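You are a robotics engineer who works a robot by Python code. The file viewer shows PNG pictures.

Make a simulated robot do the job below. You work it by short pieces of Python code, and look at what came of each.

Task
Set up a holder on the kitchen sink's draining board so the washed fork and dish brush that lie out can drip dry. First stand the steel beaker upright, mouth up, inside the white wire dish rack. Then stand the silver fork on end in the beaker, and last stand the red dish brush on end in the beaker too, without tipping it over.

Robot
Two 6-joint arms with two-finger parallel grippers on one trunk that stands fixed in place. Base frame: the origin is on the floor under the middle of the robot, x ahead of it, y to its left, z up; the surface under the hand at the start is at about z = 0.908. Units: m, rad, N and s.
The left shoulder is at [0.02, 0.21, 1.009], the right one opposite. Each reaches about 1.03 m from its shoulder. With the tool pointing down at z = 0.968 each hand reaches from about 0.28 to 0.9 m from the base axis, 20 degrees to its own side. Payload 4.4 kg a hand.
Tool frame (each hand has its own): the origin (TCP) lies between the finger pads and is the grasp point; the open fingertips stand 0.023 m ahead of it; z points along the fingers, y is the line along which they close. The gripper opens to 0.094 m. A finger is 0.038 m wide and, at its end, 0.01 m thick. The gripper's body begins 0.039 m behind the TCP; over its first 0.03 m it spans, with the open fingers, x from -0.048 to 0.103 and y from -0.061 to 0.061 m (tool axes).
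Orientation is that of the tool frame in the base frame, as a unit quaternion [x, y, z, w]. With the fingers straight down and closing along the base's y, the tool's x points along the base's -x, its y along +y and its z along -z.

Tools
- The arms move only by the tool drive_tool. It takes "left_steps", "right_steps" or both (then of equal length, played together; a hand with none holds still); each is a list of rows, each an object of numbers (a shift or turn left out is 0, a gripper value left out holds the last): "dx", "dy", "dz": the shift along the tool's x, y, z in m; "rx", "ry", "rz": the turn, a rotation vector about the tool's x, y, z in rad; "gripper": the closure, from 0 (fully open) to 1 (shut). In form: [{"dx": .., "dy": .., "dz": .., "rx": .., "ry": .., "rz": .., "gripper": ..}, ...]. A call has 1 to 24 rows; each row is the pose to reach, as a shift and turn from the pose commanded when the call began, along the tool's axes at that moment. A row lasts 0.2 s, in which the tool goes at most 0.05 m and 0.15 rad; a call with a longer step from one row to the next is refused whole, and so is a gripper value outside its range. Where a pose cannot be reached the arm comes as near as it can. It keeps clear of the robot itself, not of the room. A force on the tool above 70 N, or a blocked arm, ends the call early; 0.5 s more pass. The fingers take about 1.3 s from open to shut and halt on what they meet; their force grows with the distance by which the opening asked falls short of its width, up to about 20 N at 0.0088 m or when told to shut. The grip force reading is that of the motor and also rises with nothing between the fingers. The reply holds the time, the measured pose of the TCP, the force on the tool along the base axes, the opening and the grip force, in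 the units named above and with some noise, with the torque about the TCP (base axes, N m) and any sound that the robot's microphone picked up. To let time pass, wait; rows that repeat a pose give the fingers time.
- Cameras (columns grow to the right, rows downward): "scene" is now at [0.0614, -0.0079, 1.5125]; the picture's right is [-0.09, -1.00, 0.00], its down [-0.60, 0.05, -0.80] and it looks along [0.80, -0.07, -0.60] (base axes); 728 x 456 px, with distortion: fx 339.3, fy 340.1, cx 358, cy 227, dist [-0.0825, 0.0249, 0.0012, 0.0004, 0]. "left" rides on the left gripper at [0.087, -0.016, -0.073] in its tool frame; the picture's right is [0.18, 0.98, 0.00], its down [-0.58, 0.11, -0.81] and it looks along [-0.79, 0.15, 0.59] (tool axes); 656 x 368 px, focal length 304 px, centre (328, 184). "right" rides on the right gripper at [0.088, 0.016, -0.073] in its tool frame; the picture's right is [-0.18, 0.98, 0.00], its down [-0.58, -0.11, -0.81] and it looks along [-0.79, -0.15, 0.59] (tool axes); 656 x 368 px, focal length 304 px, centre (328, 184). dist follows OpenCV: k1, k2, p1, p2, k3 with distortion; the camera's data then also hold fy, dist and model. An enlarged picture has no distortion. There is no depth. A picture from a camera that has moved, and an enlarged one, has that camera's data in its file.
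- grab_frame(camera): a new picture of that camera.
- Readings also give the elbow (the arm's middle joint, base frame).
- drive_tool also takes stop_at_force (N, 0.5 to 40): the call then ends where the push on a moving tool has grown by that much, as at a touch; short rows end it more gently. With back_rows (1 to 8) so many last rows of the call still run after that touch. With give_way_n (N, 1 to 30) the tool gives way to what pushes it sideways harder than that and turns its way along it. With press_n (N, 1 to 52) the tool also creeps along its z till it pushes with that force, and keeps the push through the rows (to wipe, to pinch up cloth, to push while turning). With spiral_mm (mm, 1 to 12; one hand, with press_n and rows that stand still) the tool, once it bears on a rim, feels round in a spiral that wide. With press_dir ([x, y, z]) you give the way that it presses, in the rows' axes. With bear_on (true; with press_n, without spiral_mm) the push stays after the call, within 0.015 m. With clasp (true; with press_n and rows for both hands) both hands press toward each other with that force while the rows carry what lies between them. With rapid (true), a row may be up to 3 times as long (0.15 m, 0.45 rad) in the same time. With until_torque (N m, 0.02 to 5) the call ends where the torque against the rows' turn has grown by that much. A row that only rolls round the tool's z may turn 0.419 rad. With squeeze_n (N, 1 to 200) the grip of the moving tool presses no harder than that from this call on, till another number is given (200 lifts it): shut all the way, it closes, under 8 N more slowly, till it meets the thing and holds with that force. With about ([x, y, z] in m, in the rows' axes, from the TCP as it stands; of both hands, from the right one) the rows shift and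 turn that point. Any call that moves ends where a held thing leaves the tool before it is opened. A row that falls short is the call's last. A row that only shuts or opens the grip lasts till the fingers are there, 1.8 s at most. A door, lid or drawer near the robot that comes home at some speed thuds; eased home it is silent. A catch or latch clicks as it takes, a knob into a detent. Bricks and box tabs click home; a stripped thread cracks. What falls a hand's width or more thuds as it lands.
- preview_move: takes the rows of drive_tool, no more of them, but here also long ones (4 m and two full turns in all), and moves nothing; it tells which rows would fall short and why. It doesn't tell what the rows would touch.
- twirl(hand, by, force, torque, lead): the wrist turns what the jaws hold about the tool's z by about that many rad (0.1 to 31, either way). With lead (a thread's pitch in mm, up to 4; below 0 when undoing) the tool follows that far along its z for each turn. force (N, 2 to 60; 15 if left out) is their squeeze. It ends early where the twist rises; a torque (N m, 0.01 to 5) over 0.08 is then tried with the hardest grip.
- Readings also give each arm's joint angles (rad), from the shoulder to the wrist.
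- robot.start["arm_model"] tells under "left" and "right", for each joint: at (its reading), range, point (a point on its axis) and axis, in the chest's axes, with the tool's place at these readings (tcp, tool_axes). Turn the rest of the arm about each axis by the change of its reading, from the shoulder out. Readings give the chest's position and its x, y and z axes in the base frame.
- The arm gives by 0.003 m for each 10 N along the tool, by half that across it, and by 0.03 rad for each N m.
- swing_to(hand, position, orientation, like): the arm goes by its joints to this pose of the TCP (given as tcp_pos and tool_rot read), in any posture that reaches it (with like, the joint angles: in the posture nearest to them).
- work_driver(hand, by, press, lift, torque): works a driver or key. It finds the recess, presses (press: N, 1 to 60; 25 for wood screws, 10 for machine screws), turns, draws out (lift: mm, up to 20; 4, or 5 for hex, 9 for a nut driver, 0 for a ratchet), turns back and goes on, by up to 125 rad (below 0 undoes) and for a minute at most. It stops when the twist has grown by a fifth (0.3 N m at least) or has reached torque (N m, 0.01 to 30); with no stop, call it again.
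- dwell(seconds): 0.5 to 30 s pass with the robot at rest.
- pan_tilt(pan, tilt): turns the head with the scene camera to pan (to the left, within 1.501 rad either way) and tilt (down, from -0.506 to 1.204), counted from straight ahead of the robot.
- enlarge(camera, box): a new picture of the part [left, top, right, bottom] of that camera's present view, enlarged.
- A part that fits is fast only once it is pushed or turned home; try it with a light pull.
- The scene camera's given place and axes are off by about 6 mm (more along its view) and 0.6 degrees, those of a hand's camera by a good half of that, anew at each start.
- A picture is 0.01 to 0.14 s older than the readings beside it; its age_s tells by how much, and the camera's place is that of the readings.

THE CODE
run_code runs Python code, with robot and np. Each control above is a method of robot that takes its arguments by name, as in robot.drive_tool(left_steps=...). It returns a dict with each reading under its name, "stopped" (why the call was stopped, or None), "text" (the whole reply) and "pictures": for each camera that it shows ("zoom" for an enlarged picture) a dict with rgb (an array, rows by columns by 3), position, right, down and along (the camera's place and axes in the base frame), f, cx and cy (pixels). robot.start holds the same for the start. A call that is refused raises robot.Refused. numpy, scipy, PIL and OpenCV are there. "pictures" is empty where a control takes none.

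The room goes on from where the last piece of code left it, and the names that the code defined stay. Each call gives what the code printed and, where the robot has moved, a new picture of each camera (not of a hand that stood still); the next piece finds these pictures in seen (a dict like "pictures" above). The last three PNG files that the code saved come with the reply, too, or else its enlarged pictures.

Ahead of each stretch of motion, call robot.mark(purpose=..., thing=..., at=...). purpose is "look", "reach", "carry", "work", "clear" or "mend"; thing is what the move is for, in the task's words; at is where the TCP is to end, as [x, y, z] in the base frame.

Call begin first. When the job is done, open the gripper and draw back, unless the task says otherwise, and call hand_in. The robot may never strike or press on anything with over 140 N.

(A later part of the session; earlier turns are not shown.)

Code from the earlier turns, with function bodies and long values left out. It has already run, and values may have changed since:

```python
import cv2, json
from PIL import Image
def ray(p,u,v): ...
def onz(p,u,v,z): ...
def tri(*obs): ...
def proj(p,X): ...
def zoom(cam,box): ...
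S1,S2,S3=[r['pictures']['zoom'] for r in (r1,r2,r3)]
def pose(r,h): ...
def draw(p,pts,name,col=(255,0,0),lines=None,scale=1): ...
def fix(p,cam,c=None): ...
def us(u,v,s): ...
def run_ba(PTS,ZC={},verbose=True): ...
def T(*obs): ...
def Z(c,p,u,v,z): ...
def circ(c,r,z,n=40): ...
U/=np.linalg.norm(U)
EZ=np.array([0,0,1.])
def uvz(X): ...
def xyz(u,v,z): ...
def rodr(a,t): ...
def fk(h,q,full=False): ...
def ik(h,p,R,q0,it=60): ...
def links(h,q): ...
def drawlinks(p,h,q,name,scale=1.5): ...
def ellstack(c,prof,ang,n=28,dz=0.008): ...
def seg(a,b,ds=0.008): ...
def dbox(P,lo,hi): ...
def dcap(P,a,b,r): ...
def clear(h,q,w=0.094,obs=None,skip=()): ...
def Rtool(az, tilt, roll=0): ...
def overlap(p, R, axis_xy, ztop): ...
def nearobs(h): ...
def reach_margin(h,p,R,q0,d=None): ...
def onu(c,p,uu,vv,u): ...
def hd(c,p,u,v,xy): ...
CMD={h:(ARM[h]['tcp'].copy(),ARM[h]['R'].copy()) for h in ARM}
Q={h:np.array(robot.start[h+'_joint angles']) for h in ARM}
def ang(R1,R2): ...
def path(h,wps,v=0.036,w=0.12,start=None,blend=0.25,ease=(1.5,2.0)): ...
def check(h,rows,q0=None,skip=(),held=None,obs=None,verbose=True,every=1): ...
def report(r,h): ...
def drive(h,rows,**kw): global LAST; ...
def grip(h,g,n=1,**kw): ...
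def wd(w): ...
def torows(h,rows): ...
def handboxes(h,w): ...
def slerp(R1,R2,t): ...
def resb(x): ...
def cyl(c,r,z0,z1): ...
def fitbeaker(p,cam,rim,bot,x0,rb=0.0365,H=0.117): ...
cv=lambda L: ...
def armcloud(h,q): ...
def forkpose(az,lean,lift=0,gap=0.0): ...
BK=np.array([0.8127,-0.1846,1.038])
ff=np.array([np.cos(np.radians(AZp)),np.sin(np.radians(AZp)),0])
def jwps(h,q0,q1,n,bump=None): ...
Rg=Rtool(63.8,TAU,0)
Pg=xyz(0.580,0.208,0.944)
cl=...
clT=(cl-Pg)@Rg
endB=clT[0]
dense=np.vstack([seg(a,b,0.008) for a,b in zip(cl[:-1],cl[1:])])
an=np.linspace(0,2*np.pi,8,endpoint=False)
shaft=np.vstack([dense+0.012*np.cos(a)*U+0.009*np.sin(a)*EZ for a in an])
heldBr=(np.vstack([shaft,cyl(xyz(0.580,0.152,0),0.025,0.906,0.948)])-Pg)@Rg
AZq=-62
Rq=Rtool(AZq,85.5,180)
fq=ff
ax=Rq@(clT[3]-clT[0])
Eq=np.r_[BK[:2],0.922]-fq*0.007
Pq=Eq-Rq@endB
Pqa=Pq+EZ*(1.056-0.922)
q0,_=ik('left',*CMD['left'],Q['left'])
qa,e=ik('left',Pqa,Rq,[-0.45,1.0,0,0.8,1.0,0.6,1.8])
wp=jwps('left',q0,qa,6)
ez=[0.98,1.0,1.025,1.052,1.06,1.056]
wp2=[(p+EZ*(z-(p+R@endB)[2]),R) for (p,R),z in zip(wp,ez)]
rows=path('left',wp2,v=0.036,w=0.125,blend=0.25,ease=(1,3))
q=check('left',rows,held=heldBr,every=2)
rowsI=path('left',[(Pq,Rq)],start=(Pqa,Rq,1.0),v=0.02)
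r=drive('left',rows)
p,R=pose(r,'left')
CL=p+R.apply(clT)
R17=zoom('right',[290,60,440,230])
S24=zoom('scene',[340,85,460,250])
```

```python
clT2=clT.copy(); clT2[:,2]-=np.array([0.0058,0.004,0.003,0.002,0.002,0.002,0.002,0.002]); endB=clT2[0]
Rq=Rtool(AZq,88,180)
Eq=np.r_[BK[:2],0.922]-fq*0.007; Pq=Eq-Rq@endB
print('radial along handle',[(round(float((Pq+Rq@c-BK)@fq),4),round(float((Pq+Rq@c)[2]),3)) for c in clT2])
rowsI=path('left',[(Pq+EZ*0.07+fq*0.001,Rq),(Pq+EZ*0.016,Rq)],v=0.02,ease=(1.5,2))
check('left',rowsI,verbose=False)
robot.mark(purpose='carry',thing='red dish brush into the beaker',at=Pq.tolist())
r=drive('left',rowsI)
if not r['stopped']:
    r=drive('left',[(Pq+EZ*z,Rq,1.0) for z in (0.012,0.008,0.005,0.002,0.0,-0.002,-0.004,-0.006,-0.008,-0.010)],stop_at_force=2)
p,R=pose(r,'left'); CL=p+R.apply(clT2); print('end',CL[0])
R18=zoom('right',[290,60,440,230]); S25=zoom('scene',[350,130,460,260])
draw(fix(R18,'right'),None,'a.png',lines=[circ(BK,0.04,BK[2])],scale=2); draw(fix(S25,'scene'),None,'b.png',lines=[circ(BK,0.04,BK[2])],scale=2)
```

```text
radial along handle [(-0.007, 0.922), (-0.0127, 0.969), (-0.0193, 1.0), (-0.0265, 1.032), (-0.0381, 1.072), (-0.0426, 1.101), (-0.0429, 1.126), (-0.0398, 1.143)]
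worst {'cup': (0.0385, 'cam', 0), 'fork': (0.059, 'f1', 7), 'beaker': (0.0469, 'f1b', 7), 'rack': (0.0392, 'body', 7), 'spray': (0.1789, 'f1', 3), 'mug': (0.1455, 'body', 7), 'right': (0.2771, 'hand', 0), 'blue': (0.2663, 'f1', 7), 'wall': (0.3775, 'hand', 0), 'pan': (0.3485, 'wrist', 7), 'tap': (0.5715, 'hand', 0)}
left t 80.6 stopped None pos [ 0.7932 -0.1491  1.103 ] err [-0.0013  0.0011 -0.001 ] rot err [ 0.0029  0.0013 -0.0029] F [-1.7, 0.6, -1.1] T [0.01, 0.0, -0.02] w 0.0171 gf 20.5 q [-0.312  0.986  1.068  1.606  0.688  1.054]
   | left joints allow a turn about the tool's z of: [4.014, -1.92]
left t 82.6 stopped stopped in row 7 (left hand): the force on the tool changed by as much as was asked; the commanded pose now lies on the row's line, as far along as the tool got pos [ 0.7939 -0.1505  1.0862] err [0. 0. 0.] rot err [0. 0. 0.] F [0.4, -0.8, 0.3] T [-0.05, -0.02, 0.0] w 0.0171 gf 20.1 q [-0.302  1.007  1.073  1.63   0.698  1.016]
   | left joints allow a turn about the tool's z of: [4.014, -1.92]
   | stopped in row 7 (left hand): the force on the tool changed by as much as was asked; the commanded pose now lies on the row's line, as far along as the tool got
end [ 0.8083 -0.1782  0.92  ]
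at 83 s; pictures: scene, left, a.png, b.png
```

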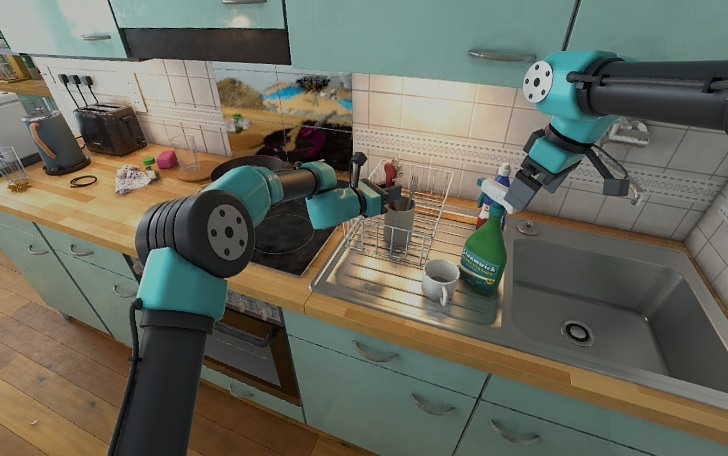

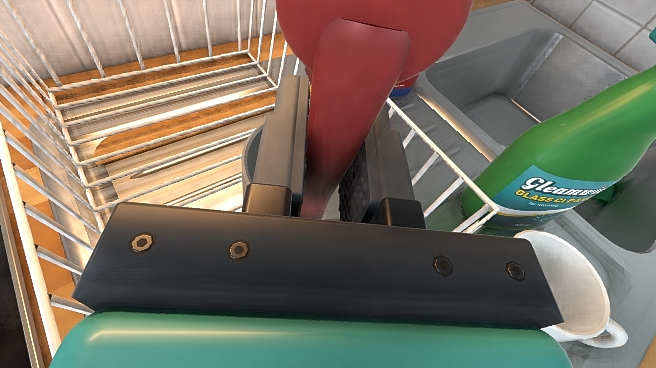

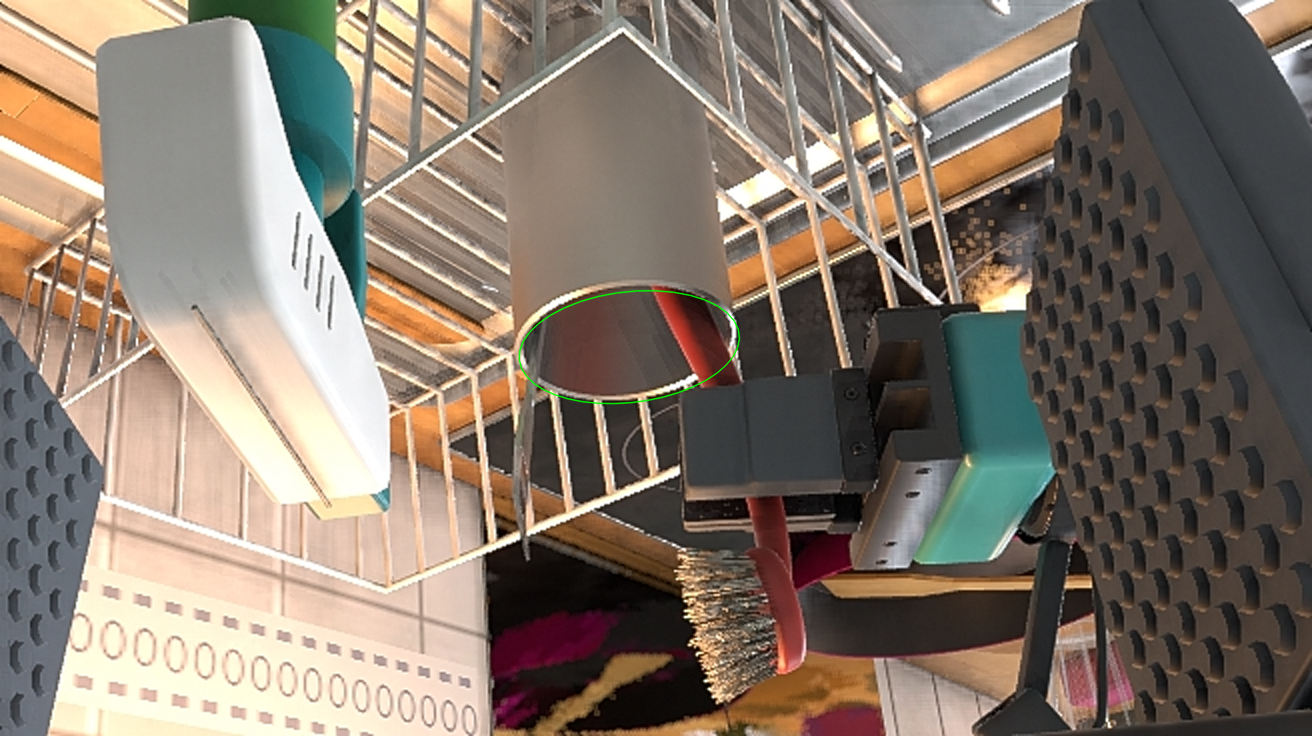

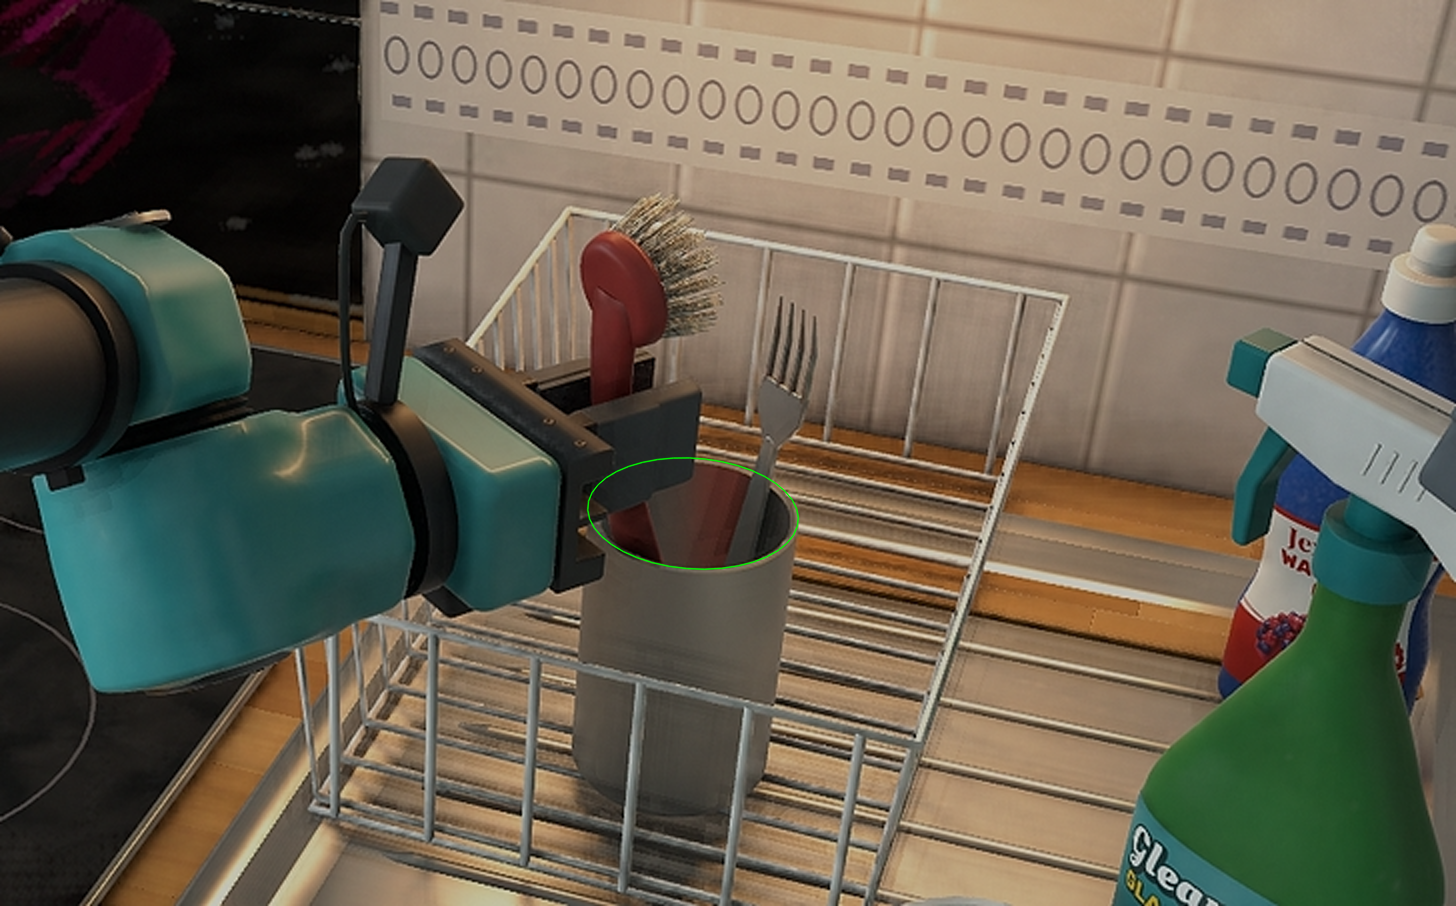

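```python
p0=np.r_[Pq[:2],1.0862]; CMD['left']=(p0,Rq)
Pend=p0-fq*0.17+EZ*0.07
robot.mark(purpose='clear',thing='red dish brush',at=Pend.tolist())
r=drive('left',[(p0,Rq,wd(0.05))])
R18=zoom('right',[290,60,440,230]); S25=zoom('scene',[350,130,460,260])
draw(fix(R18,'right'),None,'a.png',lines=[circ(BK,0.04,BK[2])],scale=2); draw(fix(S25,'scene'),None,'b.png',lines=[circ(BK,0.04,BK[2])],scale=2)
```

```text
left t 83.4 stopped None pos [ 0.7939 -0.1504  1.0861] err [-0.0006 -0.0002 -0.0001] rot err [ 0.0016  0.0021 -0.0041] F [0.1, 0.5, 0.3] T [0.01, -0.01, -0.03] w 0.0498 gf 0.1 q [-0.302  1.007  1.073  1.63   0.698  1.016]
   | left joints allow a turn about the tool's z of: [4.014, -1.92]
at 83 s; pictures: scene, left, a.png, b.png
```

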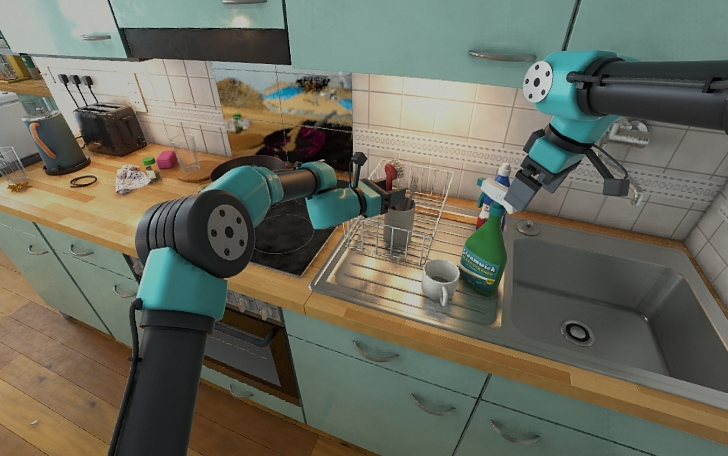

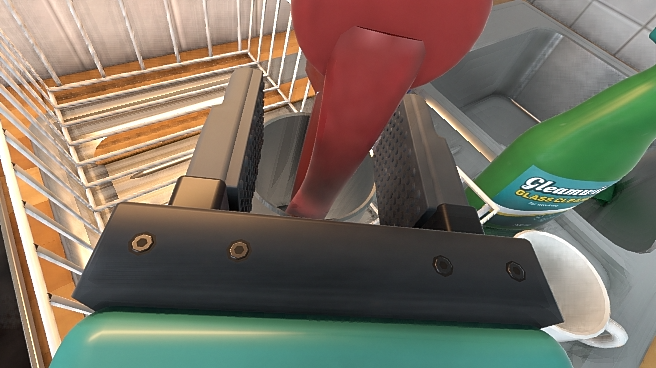

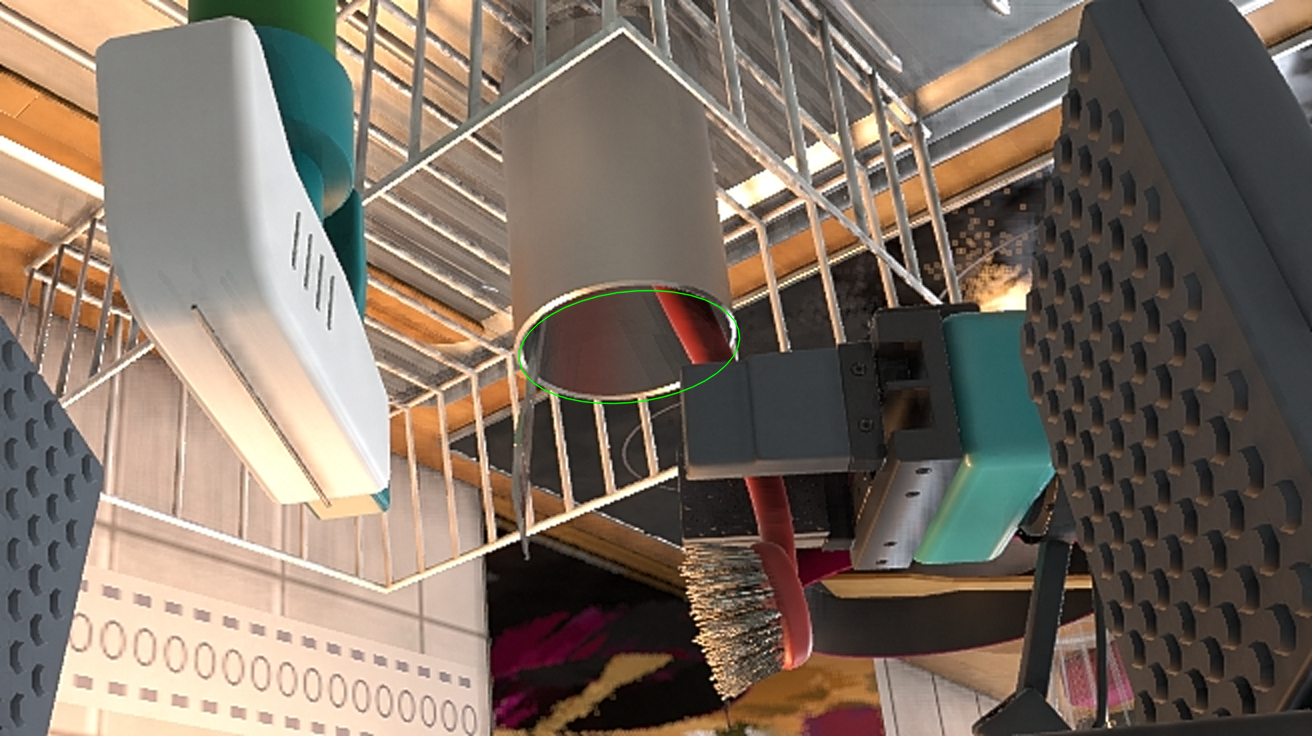

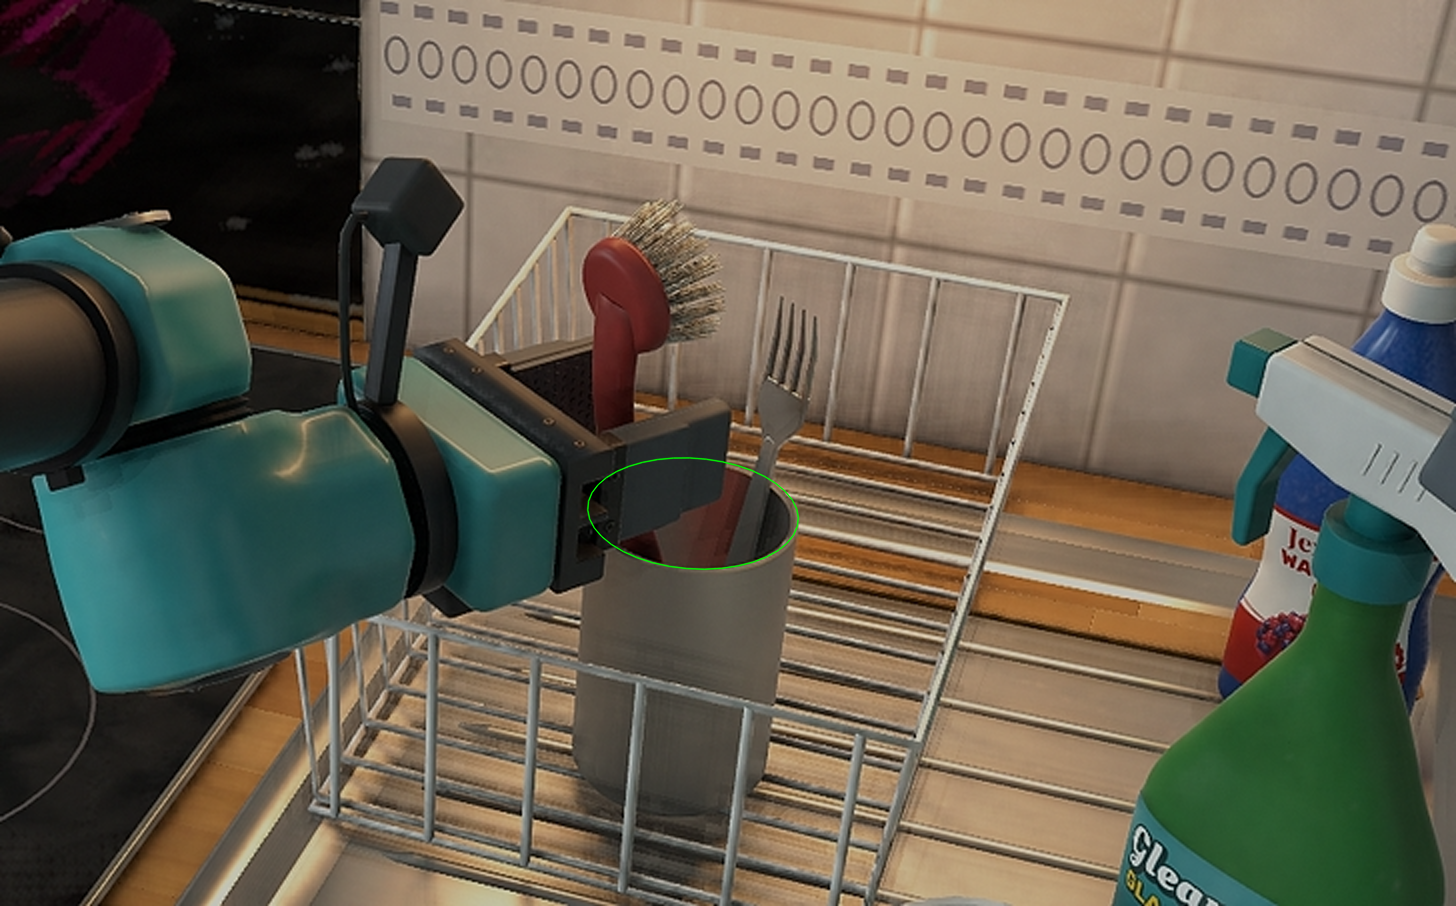

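```python
rows=path('left',[(p0-fq*0.06+EZ*0.003,Rq,wd(0.075)),(Pend,Rq,0.0)],v=0.032,ease=(2,2))
check('left',rows,verbose=False)
r=drive('left',rows)
R19=zoom('right',[290,60,440,230]); S26=zoom('scene',[335,145,535,315])
draw(fix(R19,'right'),None,'a.png',scale=2); draw(fix(S26,'scene'),None,'b.png',scale=2)
L8=zoom('left',[220,0,440,220]); draw(fix(L8,'left'),None,'c.png',scale=1.5)
```

```text
worst {'rack': (0.0217, 'body', 0), 'beaker': (0.0288, 'f1', 0), 'fork': (0.0652, 'f2', 0), 'mug': (0.1406, 'body', 0), 'spray': (0.1617, 'f1', 0), 'cup': (0.1637, 'cam', 4), 'blue': (0.2649, 'f1', 0), 'right': (0.2981, 'upper', 0), 'pan': (0.3328, 'wrist', 1), 'wall': (0.3854, 'hand', 0), 'tap': (0.5919, 'hand', 0)}
left t 85.5 stopped None pos [ 0.7142 -0.0003  1.1558] err [-0.0005 -0.0002 -0.0004] rot err [ 0.0002 -0.0004  0.0022] F [-0.1, -0.4, 0.5] T [0.02, 0.01, 0.01] w 0.0924 gf 0.2 q [-0.164  0.66   1.461  1.607  0.815  0.958]
   | left joints allow a turn about the tool's z of: [3.84, -1.92]
at 85 s; pictures: scene, left, a.png, b.png, c.png
```

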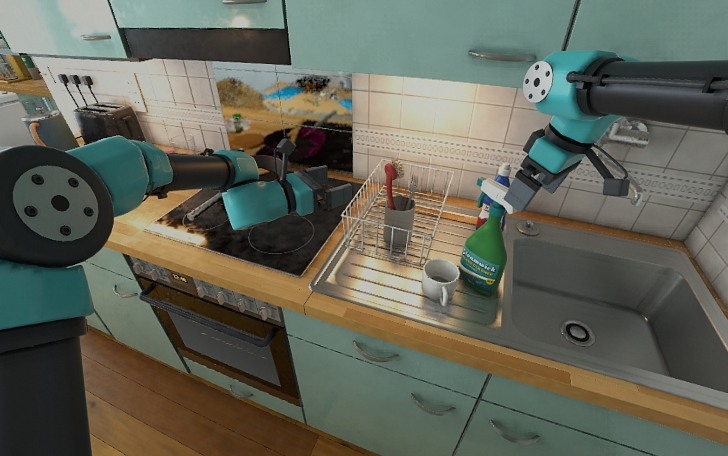

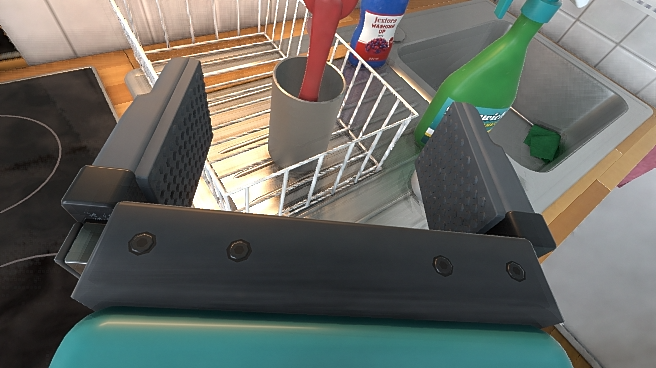

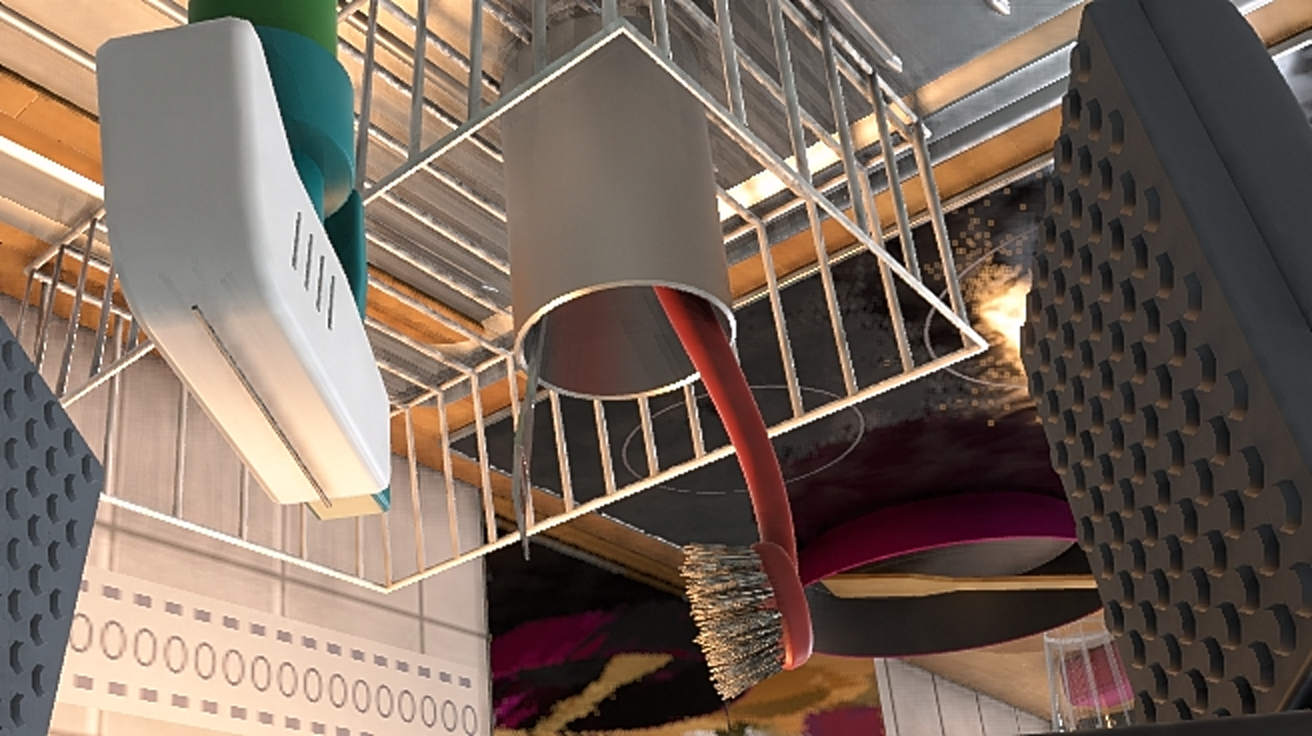

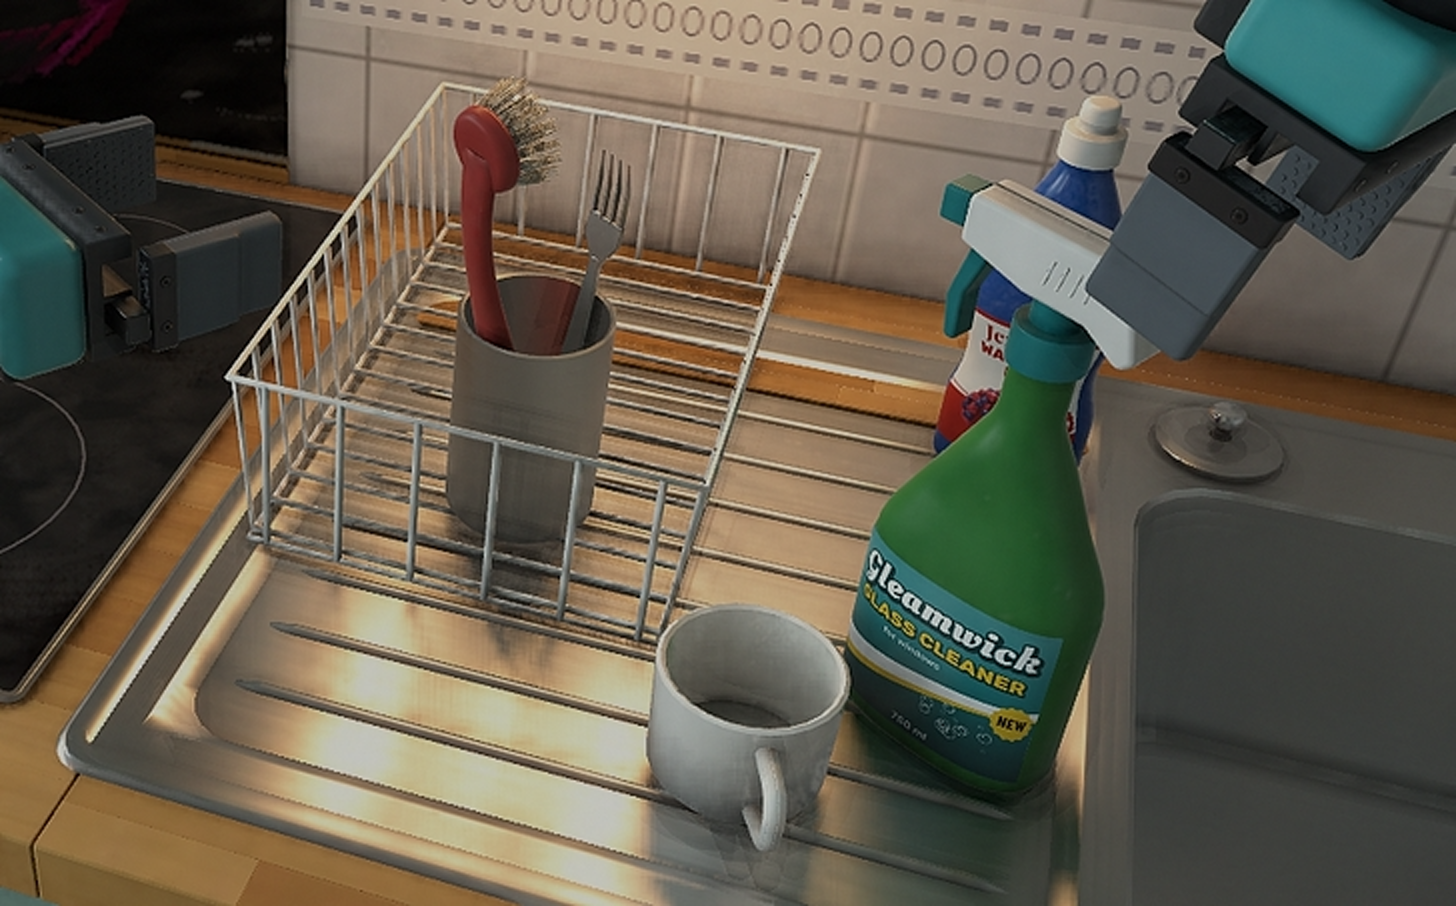

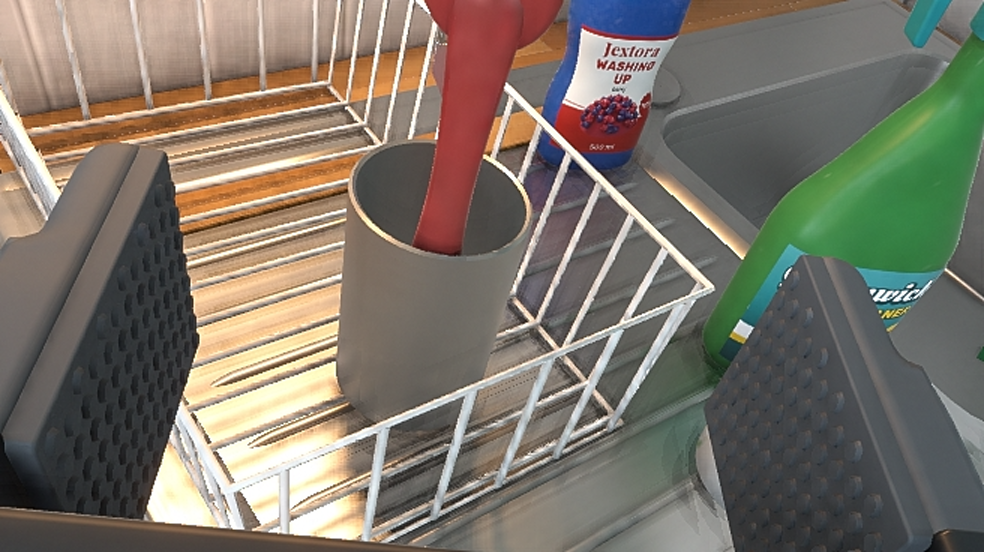

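```python
r=robot.dwell(seconds=3); print([l for l in r['text'].split('\n') if not l.startswith(('left_','right_','chest','head'))])
S27=zoom('scene',[335,145,535,315]); S28=zoom('scene',[320,140,540,320])
print('change while waiting',np.abs(cv2.GaussianBlur(S27['rgb'],(5,5),0).astype(int)-cv2.GaussianBlur(S26['rgb'],(5,5),0)).max())
Image.fromarray(np.vstack([S1['rgb'],S28['rgb']])).save('a.png')
for n,(x0,y0,x1,y1) in dict(spray=(440,270,530,350),mug=(345,300,430,410),blue=(478,160,505,215),rack=(135,180,235,270)).items():
    t=S1['rgb'][y0:y1,x0:x1]; m=cv2.matchTemplate(S28['rgb'],t,cv2.TM_CCOEFF_NORMED); _,sc,_,loc=cv2.minMaxLoc(m); print(n,'shift px',loc[0]-x0,loc[1]-y0,round(sc,2))
```

```text
['time_s: 88.5']
change while waiting 35
spray shift px -1 -2 0.77
mug shift px 0 0 0.99
blue shift px 0 0 0.91
rack shift px 1 0 0.7
at 88 s; pictures: scene, a.png
```

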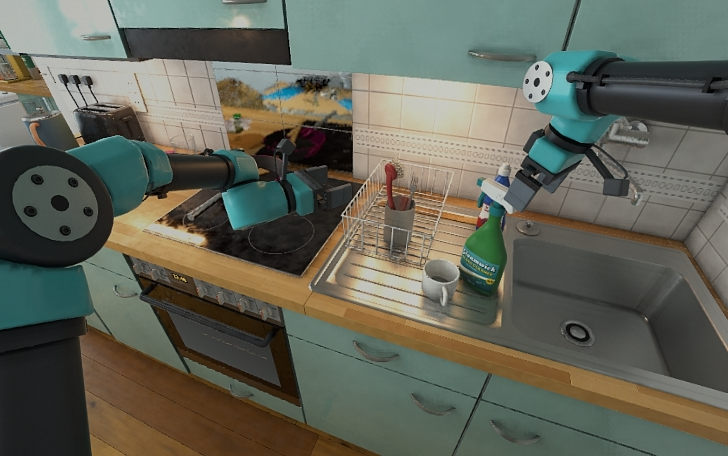

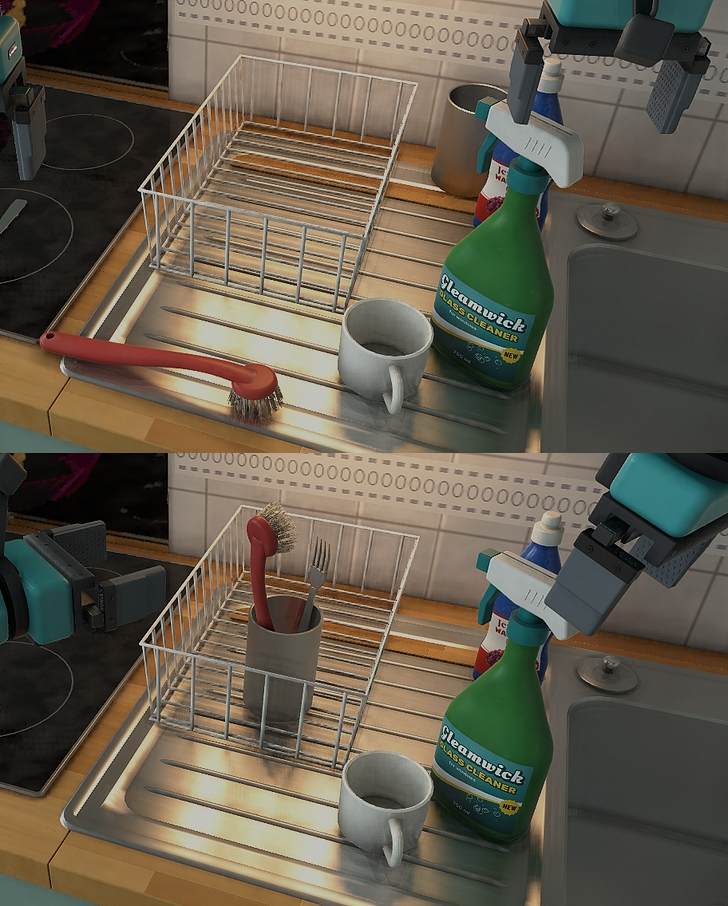

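```python
d=np.abs(cv2.GaussianBlur(S27['rgb'],(5,5),0).astype(int)-cv2.GaussianBlur(S26['rgb'],(5,5),0)).max(2)
print(np.unravel_index(d.argmax(),d.shape),(d>15).sum())
g=lambda P,b: cv2.cvtColor(P['rgb'][b[1]:b[3],b[0]:b[2]],cv2.COLOR_RGB2GRAY).astype(np.float32)
for n,b in dict(brush=(222,35,284,100),fork=(288,72,320,135),beaker=(222,135,312,185),wall=(420,20,500,90)).items():
    print(n,cv2.phaseCorrelate(g(S26,b),g(S27,b)))
Image.fromarray(np.hstack([S26['rgb'][20:290,180:340],S27['rgb'][20:290,180:340],np.repeat(np.clip(d*5,0,255).astype(np.uint8)[20:290,180:340,None],3,2)])).resize((1440,810)).save('a.png')
```

```text
(np.int64(62), np.int64(257)) 268
brush ((0.22816898651807804, -0.005117254231159052), 0.8372675689558188)
fork ((0.17155597154353686, 0.048227070286714024), 0.7923256726935506)
beaker ((0.03419180821078527, -0.01600327031609794), 0.9947250434027778)
wall ((0.0016671636761813602, 0.07119263962484013), 0.9412686492005984)
at 88 s; pictures: a.png
```

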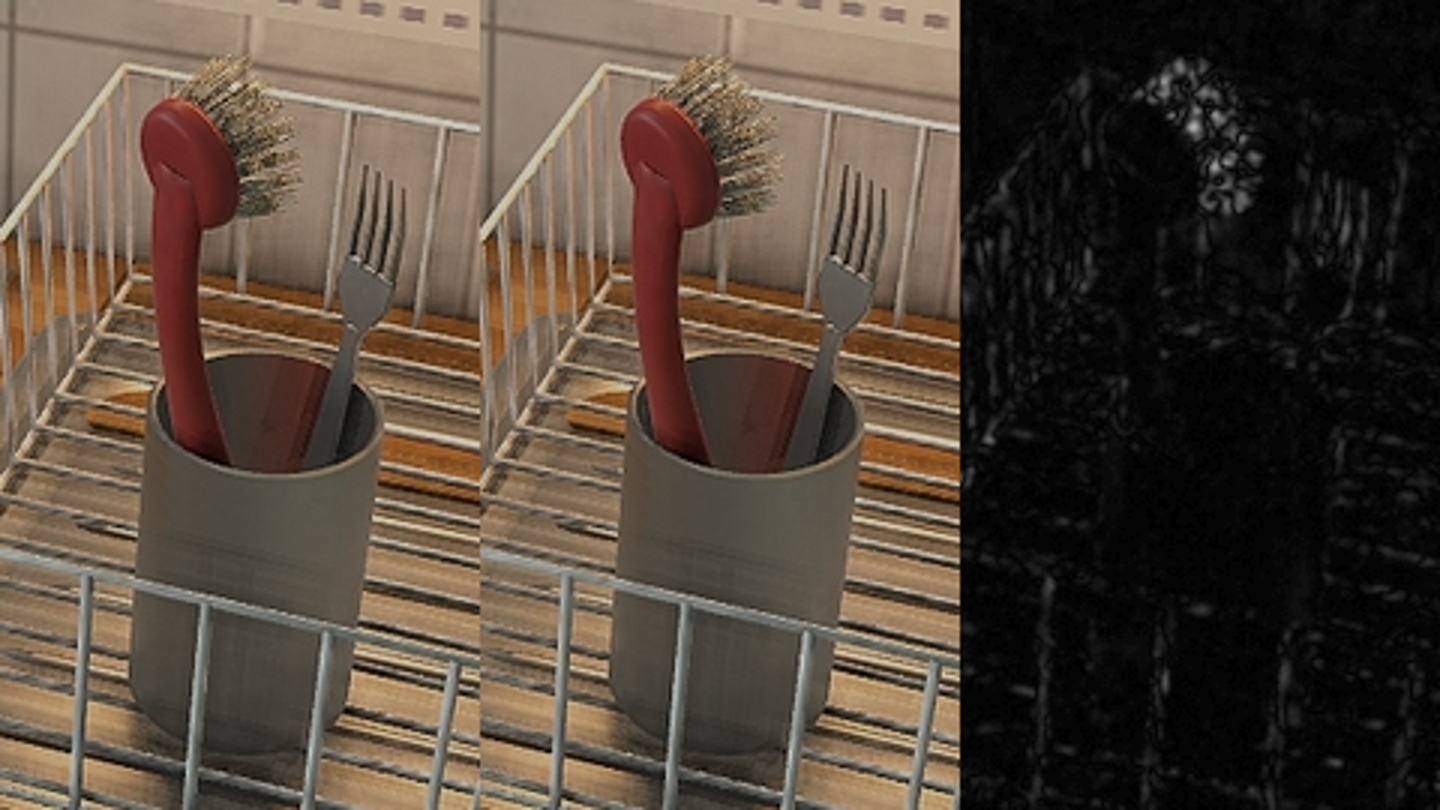

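Request:
hand_in()

```text
Handed in.
```

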